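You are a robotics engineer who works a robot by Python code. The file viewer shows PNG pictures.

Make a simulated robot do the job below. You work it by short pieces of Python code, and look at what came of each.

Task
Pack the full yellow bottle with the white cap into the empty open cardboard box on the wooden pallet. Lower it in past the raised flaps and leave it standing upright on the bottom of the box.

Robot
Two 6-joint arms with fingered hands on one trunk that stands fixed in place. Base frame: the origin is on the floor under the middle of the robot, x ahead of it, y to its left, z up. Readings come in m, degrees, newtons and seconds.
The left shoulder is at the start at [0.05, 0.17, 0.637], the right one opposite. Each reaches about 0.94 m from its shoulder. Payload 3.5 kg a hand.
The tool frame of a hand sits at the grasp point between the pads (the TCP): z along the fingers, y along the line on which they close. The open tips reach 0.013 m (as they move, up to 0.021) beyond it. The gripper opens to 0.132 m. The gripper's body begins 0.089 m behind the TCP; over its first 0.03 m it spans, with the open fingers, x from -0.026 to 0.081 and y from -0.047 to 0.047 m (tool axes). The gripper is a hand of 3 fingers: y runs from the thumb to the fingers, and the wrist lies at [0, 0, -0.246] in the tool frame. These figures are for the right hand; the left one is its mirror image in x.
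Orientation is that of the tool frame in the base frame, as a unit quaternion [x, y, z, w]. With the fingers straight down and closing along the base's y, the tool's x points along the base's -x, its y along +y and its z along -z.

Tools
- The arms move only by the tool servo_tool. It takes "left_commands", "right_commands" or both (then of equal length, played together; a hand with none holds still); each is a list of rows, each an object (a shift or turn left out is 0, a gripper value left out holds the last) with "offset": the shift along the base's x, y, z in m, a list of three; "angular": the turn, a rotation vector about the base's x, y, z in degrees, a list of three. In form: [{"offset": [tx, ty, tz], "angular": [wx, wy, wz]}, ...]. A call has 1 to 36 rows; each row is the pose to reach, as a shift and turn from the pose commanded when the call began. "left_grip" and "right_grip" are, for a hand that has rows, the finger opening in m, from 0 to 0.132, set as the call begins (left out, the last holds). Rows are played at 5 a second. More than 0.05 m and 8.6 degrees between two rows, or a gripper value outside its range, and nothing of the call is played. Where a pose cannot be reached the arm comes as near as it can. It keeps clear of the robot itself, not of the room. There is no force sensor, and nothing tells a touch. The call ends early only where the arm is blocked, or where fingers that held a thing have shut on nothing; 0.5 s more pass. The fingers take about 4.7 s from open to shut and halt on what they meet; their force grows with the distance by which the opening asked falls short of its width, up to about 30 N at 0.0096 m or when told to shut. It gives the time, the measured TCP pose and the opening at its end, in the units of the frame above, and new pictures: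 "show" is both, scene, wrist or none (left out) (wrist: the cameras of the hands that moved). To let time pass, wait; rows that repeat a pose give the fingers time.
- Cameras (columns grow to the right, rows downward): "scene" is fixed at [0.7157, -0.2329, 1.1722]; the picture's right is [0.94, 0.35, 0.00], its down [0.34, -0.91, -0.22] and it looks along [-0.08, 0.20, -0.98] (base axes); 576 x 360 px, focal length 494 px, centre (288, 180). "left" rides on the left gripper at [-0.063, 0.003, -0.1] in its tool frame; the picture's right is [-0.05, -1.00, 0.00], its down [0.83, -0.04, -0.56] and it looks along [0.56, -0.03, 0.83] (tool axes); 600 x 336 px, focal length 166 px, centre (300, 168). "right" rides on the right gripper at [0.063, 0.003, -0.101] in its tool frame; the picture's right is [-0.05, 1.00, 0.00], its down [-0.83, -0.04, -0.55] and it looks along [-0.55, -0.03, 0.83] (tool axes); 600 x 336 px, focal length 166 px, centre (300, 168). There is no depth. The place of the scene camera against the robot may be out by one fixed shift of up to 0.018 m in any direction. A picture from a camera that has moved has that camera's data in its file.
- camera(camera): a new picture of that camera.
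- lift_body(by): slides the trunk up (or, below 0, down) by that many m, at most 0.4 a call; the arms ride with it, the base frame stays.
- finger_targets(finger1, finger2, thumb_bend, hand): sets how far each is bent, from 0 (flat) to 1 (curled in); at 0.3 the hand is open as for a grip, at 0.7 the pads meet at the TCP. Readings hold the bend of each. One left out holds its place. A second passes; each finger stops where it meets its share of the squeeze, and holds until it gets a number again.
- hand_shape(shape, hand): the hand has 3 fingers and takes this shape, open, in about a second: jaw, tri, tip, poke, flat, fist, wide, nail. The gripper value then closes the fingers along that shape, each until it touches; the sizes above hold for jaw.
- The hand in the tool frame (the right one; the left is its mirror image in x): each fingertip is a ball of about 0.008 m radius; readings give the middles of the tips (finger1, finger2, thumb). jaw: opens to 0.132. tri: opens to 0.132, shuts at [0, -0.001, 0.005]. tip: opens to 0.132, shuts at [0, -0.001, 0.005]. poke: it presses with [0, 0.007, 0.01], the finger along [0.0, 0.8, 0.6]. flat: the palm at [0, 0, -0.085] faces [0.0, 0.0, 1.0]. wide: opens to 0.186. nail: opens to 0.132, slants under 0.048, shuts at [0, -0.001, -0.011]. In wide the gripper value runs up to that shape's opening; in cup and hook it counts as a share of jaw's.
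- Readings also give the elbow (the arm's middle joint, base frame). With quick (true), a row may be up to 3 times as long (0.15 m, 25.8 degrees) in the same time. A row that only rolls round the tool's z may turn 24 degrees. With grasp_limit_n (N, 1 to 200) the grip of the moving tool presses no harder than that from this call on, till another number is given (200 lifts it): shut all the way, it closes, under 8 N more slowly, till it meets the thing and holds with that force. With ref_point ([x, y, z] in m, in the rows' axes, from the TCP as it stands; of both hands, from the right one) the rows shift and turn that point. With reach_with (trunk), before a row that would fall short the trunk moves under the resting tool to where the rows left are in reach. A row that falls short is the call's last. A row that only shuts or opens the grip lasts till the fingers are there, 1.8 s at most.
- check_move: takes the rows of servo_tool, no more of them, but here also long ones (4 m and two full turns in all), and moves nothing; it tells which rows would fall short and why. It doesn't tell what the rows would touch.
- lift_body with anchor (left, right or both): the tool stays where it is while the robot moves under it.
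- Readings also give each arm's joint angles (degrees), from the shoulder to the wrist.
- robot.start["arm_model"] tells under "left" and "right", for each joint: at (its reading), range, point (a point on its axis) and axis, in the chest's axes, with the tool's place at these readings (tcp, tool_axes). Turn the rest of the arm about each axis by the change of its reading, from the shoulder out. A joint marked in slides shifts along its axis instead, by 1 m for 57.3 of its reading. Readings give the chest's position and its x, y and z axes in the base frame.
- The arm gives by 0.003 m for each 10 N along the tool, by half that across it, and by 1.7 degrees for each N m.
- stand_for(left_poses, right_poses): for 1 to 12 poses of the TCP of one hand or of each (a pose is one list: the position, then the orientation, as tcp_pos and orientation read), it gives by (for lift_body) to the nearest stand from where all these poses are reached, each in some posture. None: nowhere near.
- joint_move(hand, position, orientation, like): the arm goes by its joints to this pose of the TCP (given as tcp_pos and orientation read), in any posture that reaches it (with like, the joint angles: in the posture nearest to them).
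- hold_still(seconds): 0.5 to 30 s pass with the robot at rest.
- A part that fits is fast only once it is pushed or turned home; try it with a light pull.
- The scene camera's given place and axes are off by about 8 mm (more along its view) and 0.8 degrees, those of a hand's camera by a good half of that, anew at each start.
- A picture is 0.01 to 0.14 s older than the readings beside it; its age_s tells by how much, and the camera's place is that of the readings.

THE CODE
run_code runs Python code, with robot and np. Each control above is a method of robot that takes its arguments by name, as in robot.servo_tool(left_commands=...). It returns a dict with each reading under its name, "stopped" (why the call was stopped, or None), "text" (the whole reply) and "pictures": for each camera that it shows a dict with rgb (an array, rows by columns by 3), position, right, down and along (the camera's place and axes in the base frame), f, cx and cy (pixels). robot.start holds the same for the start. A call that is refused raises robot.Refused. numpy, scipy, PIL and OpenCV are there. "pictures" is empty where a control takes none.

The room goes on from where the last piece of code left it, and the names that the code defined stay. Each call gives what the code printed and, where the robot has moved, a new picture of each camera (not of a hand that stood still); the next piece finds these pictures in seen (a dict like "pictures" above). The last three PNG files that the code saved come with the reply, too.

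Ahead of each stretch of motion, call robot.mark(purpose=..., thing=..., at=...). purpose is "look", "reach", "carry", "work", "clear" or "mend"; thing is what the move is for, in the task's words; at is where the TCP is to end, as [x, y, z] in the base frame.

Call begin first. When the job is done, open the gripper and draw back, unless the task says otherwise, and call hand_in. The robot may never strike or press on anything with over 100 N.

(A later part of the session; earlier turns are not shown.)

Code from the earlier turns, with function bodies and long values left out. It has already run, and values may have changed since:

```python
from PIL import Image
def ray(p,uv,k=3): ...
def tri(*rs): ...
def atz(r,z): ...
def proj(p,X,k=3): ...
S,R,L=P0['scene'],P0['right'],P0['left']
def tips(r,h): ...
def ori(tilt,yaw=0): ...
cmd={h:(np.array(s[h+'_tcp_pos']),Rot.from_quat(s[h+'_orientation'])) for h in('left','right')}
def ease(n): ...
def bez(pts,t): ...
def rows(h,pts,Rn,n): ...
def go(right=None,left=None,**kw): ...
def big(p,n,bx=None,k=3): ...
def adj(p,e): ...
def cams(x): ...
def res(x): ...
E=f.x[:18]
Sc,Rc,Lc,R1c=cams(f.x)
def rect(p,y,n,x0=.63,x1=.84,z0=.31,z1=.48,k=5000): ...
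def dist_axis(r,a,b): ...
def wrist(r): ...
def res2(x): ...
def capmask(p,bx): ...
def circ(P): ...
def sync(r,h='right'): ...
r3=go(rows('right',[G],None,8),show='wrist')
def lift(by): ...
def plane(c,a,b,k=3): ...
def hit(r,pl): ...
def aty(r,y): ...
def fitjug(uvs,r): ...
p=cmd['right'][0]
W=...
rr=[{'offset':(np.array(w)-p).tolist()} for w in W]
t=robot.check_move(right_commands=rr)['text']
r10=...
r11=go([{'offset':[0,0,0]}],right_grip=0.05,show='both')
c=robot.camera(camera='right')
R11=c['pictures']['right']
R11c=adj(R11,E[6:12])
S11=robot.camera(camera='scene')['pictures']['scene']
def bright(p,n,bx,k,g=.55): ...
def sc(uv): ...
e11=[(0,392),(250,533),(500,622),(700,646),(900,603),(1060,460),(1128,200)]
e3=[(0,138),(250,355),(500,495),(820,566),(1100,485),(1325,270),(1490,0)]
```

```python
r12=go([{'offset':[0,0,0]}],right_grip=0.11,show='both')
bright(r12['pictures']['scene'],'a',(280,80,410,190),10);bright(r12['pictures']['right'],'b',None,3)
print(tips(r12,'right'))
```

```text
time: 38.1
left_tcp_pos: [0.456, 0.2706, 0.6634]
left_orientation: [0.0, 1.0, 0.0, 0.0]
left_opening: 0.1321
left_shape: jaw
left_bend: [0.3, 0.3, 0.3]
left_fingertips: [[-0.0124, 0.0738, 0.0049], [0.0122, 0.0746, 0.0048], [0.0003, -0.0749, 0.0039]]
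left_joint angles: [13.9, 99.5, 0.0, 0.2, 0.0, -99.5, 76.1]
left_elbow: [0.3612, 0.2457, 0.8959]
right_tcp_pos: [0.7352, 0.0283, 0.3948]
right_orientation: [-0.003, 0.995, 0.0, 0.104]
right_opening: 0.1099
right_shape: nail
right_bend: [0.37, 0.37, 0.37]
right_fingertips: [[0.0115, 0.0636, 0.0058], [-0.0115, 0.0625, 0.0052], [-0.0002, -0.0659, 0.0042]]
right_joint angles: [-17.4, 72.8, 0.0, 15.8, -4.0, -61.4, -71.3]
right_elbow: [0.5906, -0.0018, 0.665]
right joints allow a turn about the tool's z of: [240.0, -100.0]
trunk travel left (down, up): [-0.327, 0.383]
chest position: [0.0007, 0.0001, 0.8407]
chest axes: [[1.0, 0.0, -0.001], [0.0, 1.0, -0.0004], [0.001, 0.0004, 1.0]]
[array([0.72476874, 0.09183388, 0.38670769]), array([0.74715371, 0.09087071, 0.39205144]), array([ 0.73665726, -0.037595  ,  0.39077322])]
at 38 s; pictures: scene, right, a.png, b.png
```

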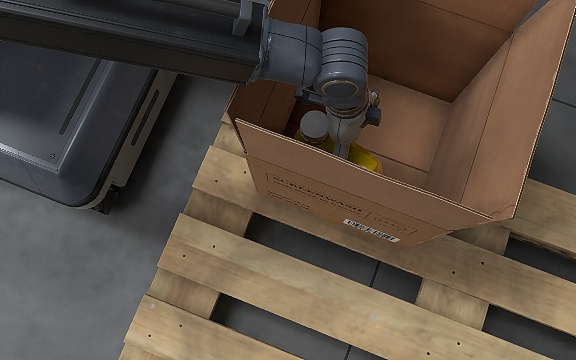

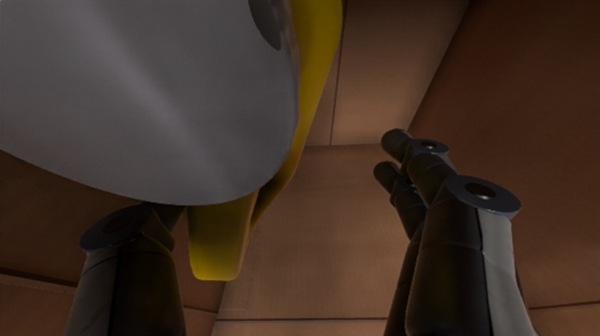

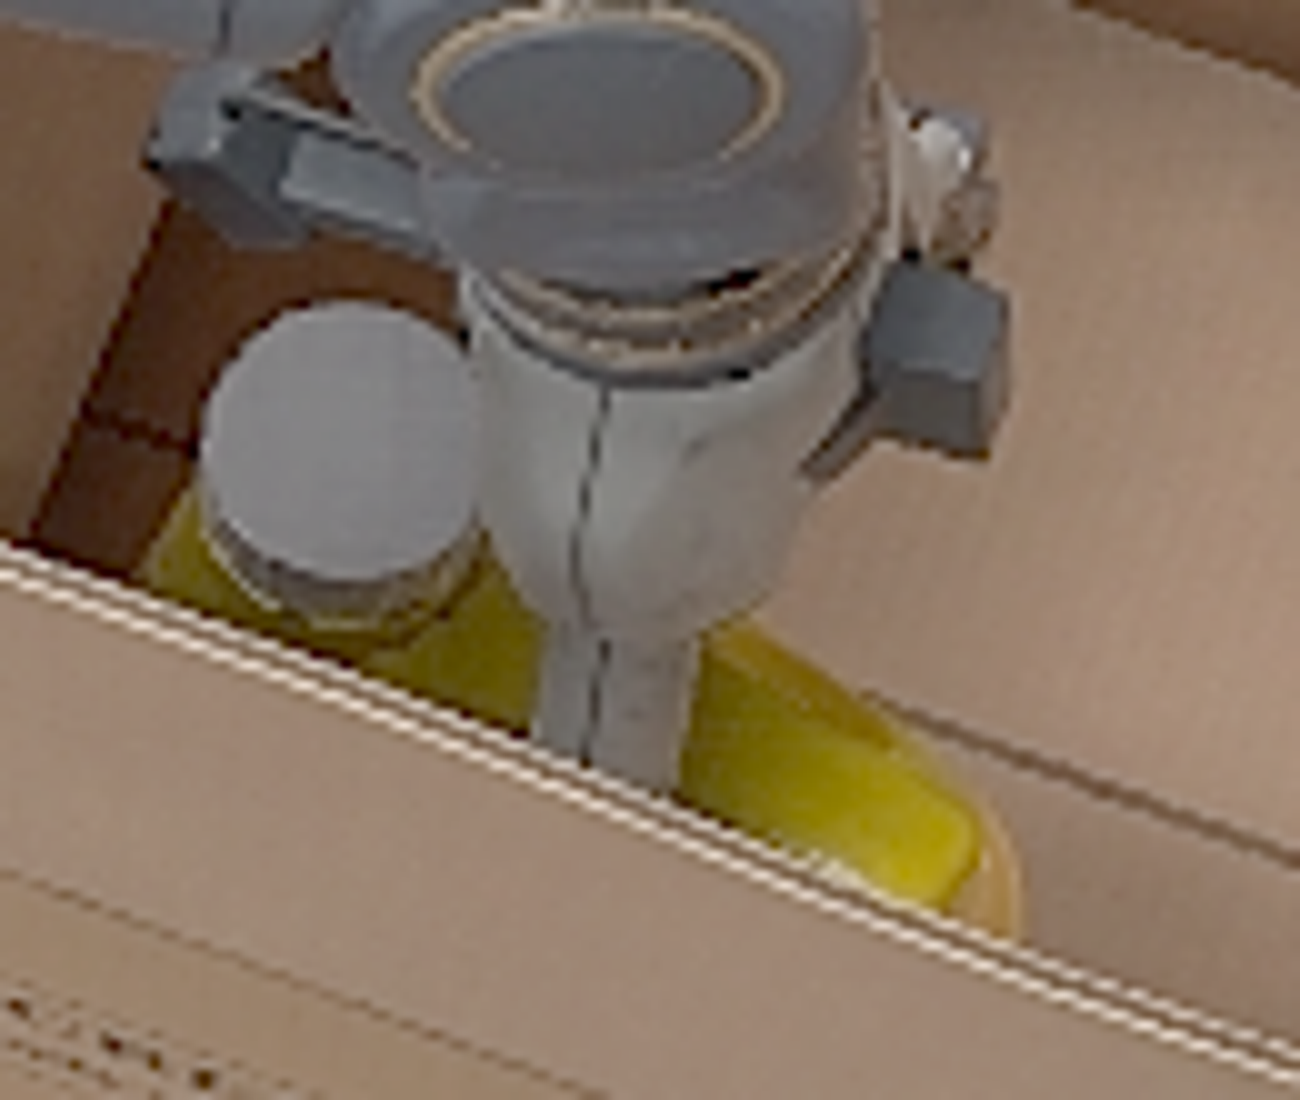

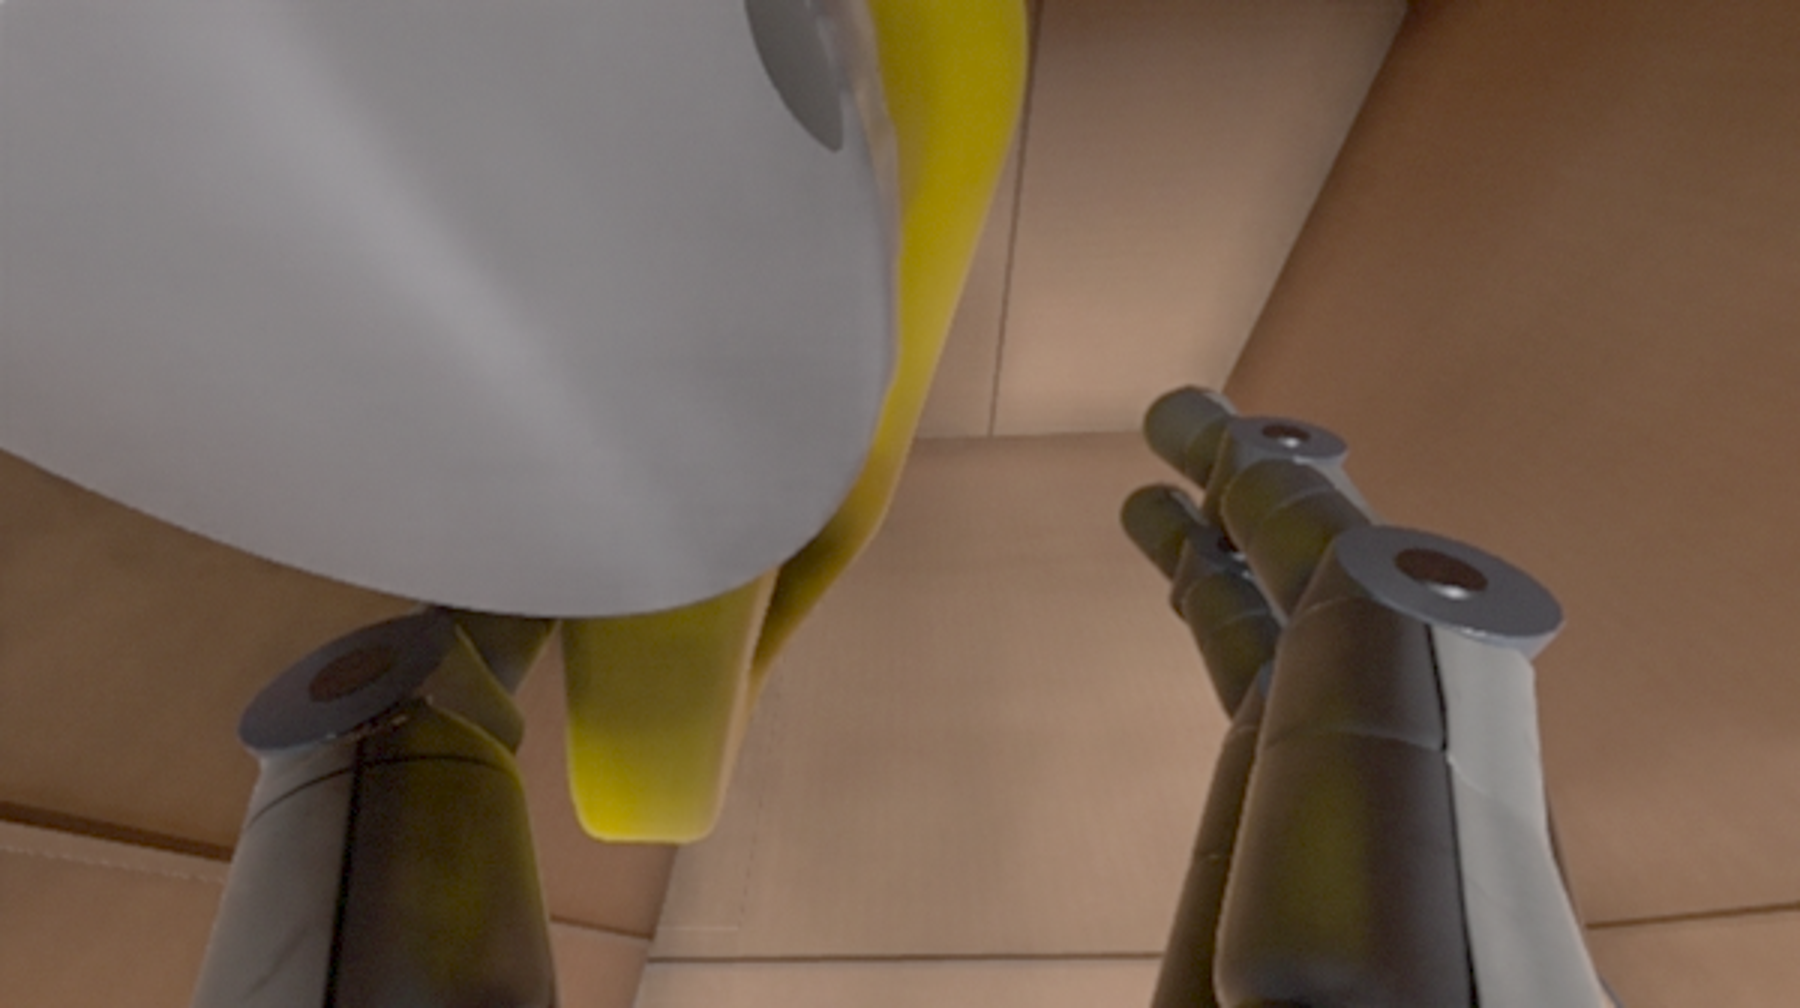

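```python
sync(r12)
end=[0.71,0.04,0.73]
robot.mark(purpose='clear',thing='yellow bottle',at=end)
r13=go(rows('right',[[0.712,0.026,0.47],[0.735,0.04,0.62],end],None,18),right_grip=0.132,show='both')
bright(r13['pictures']['scene'],'a',(260,60,430,200),8);bright(r13['pictures']['right'],'b',(180,0,420,170),6)
```

```text
time: 42.0
left_tcp_pos: [0.4559, 0.2706, 0.6634]
left_orientation: [0.0, 1.0, 0.0, 0.0]
left_opening: 0.1321
left_shape: jaw
left_bend: [0.3, 0.3, 0.3]
left_fingertips: [[-0.0124, 0.0738, 0.0049], [0.0122, 0.0746, 0.0048], [0.0003, -0.0749, 0.0039]]
left_joint angles: [13.9, 99.5, 0.0, 0.2, 0.0, -99.5, 76.0]
left_elbow: [0.3612, 0.2457, 0.8959]
right_tcp_pos: [0.7113, 0.0408, 0.7302]
right_orientation: [-0.003, 0.995, 0.0, 0.104]
right_opening: 0.1309
right_shape: nail
right_bend: [0.3, 0.3, 0.3]
right_fingertips: [[0.012, 0.0742, 0.0051], [-0.0124, 0.0734, 0.0052], [-0.0005, -0.0753, 0.0046]]
right_joint angles: [-19.1, 101.5, 0.0, 13.6, -3.9, -90.1, -71.6]
right_elbow: [0.5659, 0.0091, 0.9516]
right joints allow a turn about the tool's z of: [240.0, -100.0]
trunk travel left (down, up): [-0.327, 0.383]
chest position: [0.0007, 0.0001, 0.8407]
chest axes: [[1.0, 0.0, -0.0009], [0.0, 1.0, -0.0004], [0.0009, 0.0004, 1.0]]
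at 42 s; pictures: scene, right, a.png, b.png
```

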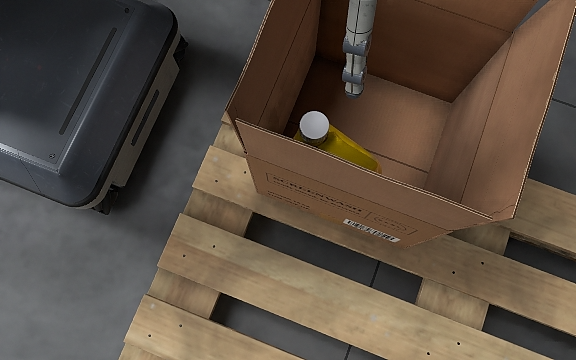

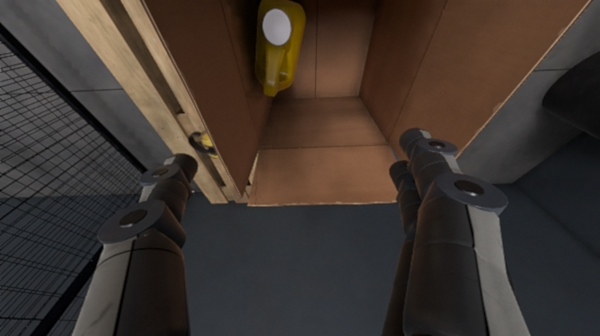

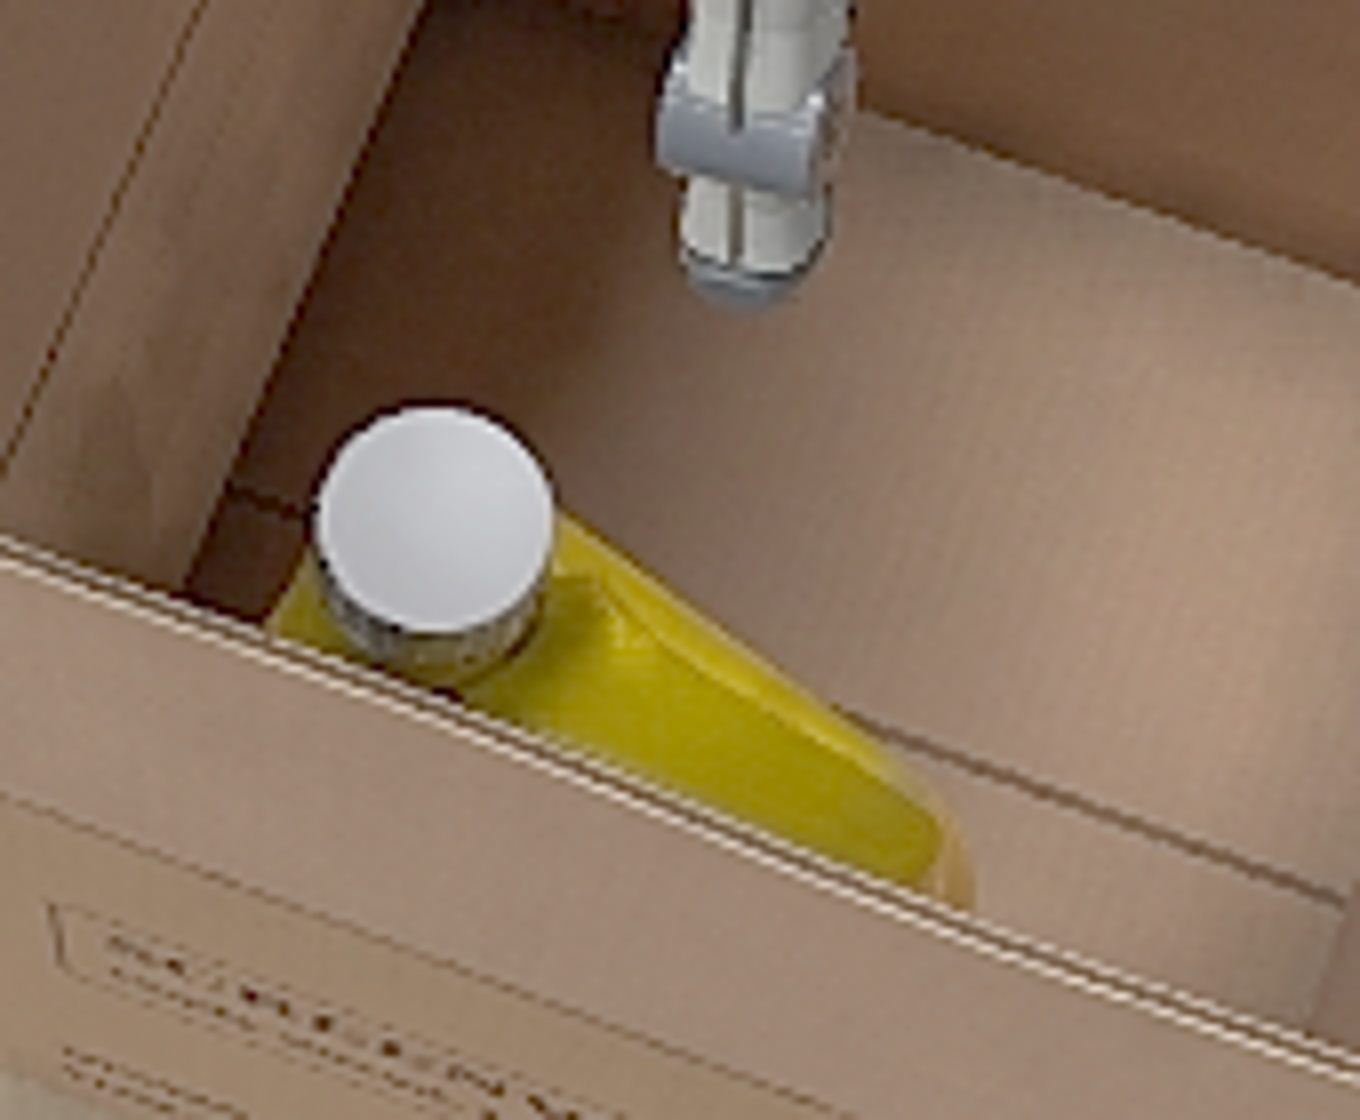

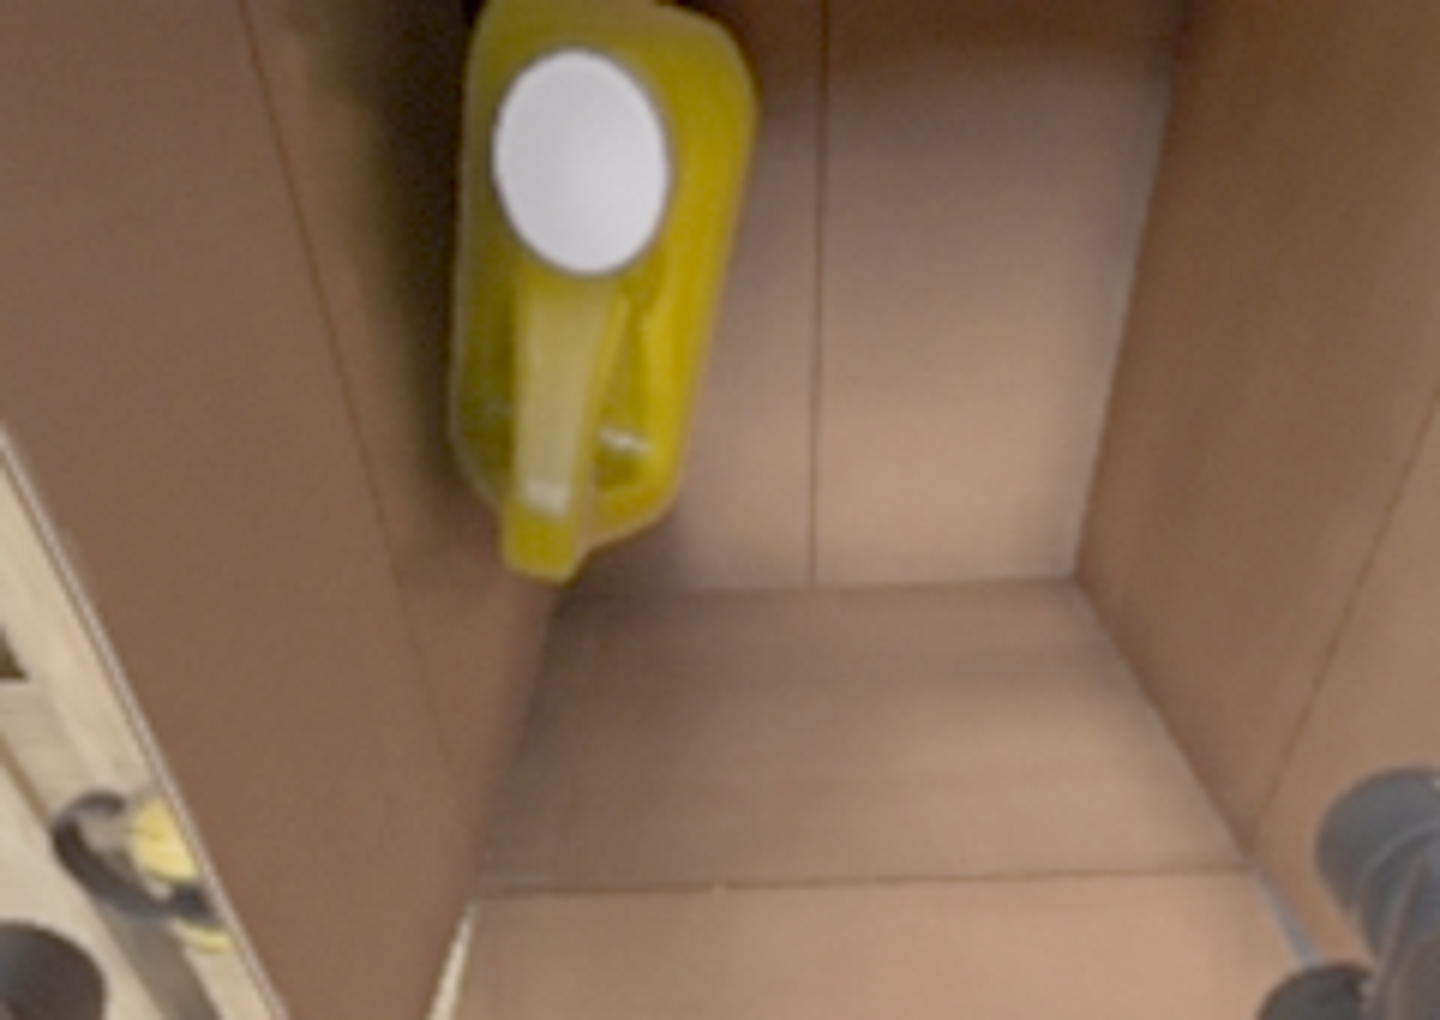

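```python
Rf=adj(r13['pictures']['right'],E[6:12])
rf=lambda u,v:ray(Rf,(180+u/6,v/6),1); sf=lambda u,v:ray(Sc,(260+u/8,60+v/8),1)
cap=tri(rf(581,165),sf(434,520));he=tri(rf(540,574),sf(930,862));print(cap,he)
ax=(he[0]-cap[0])[:2];ax/=np.linalg.norm(ax);n=np.array([-ax[1],ax[0]])
print('shoulder sides',[round(float((atz(rf(*uv),.32)-cap[0])[:2]@n),4) for uv in[(462,150),(452,400),(745,190),(690,440)]])
print('bottom side',[round(float((atz(rf(*uv),.16)-cap[0])[:2]@n),4) for uv in[(745,190),(690,440)]])
a=robot.camera(camera='scene')['pictures']['scene']['rgb']
Image.fromarray(((a.astype(int)+S['rgb'])//2).astype('u1')).resize((1152,720)).save('a.png')
```

```text
(array([0.6676, 0.0106, 0.4464]), [0.001, 0.001]) (array([ 0.7795, -0.0201,  0.4456]), [0.0015, 0.0015])
shoulder sides [-0.0542, -0.0551, 0.0514, 0.0481]
bottom side [0.0591, 0.0547]
at 42 s; pictures: a.png
```

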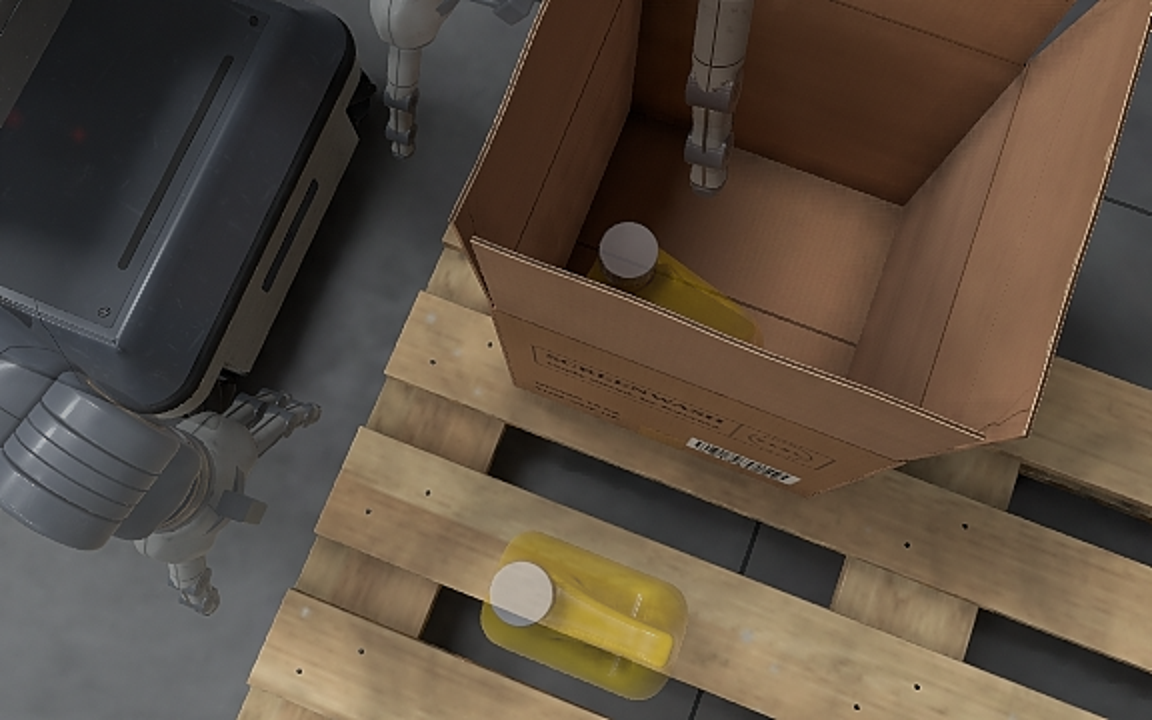

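Request:
hand_in()

```text
Handed in.
```

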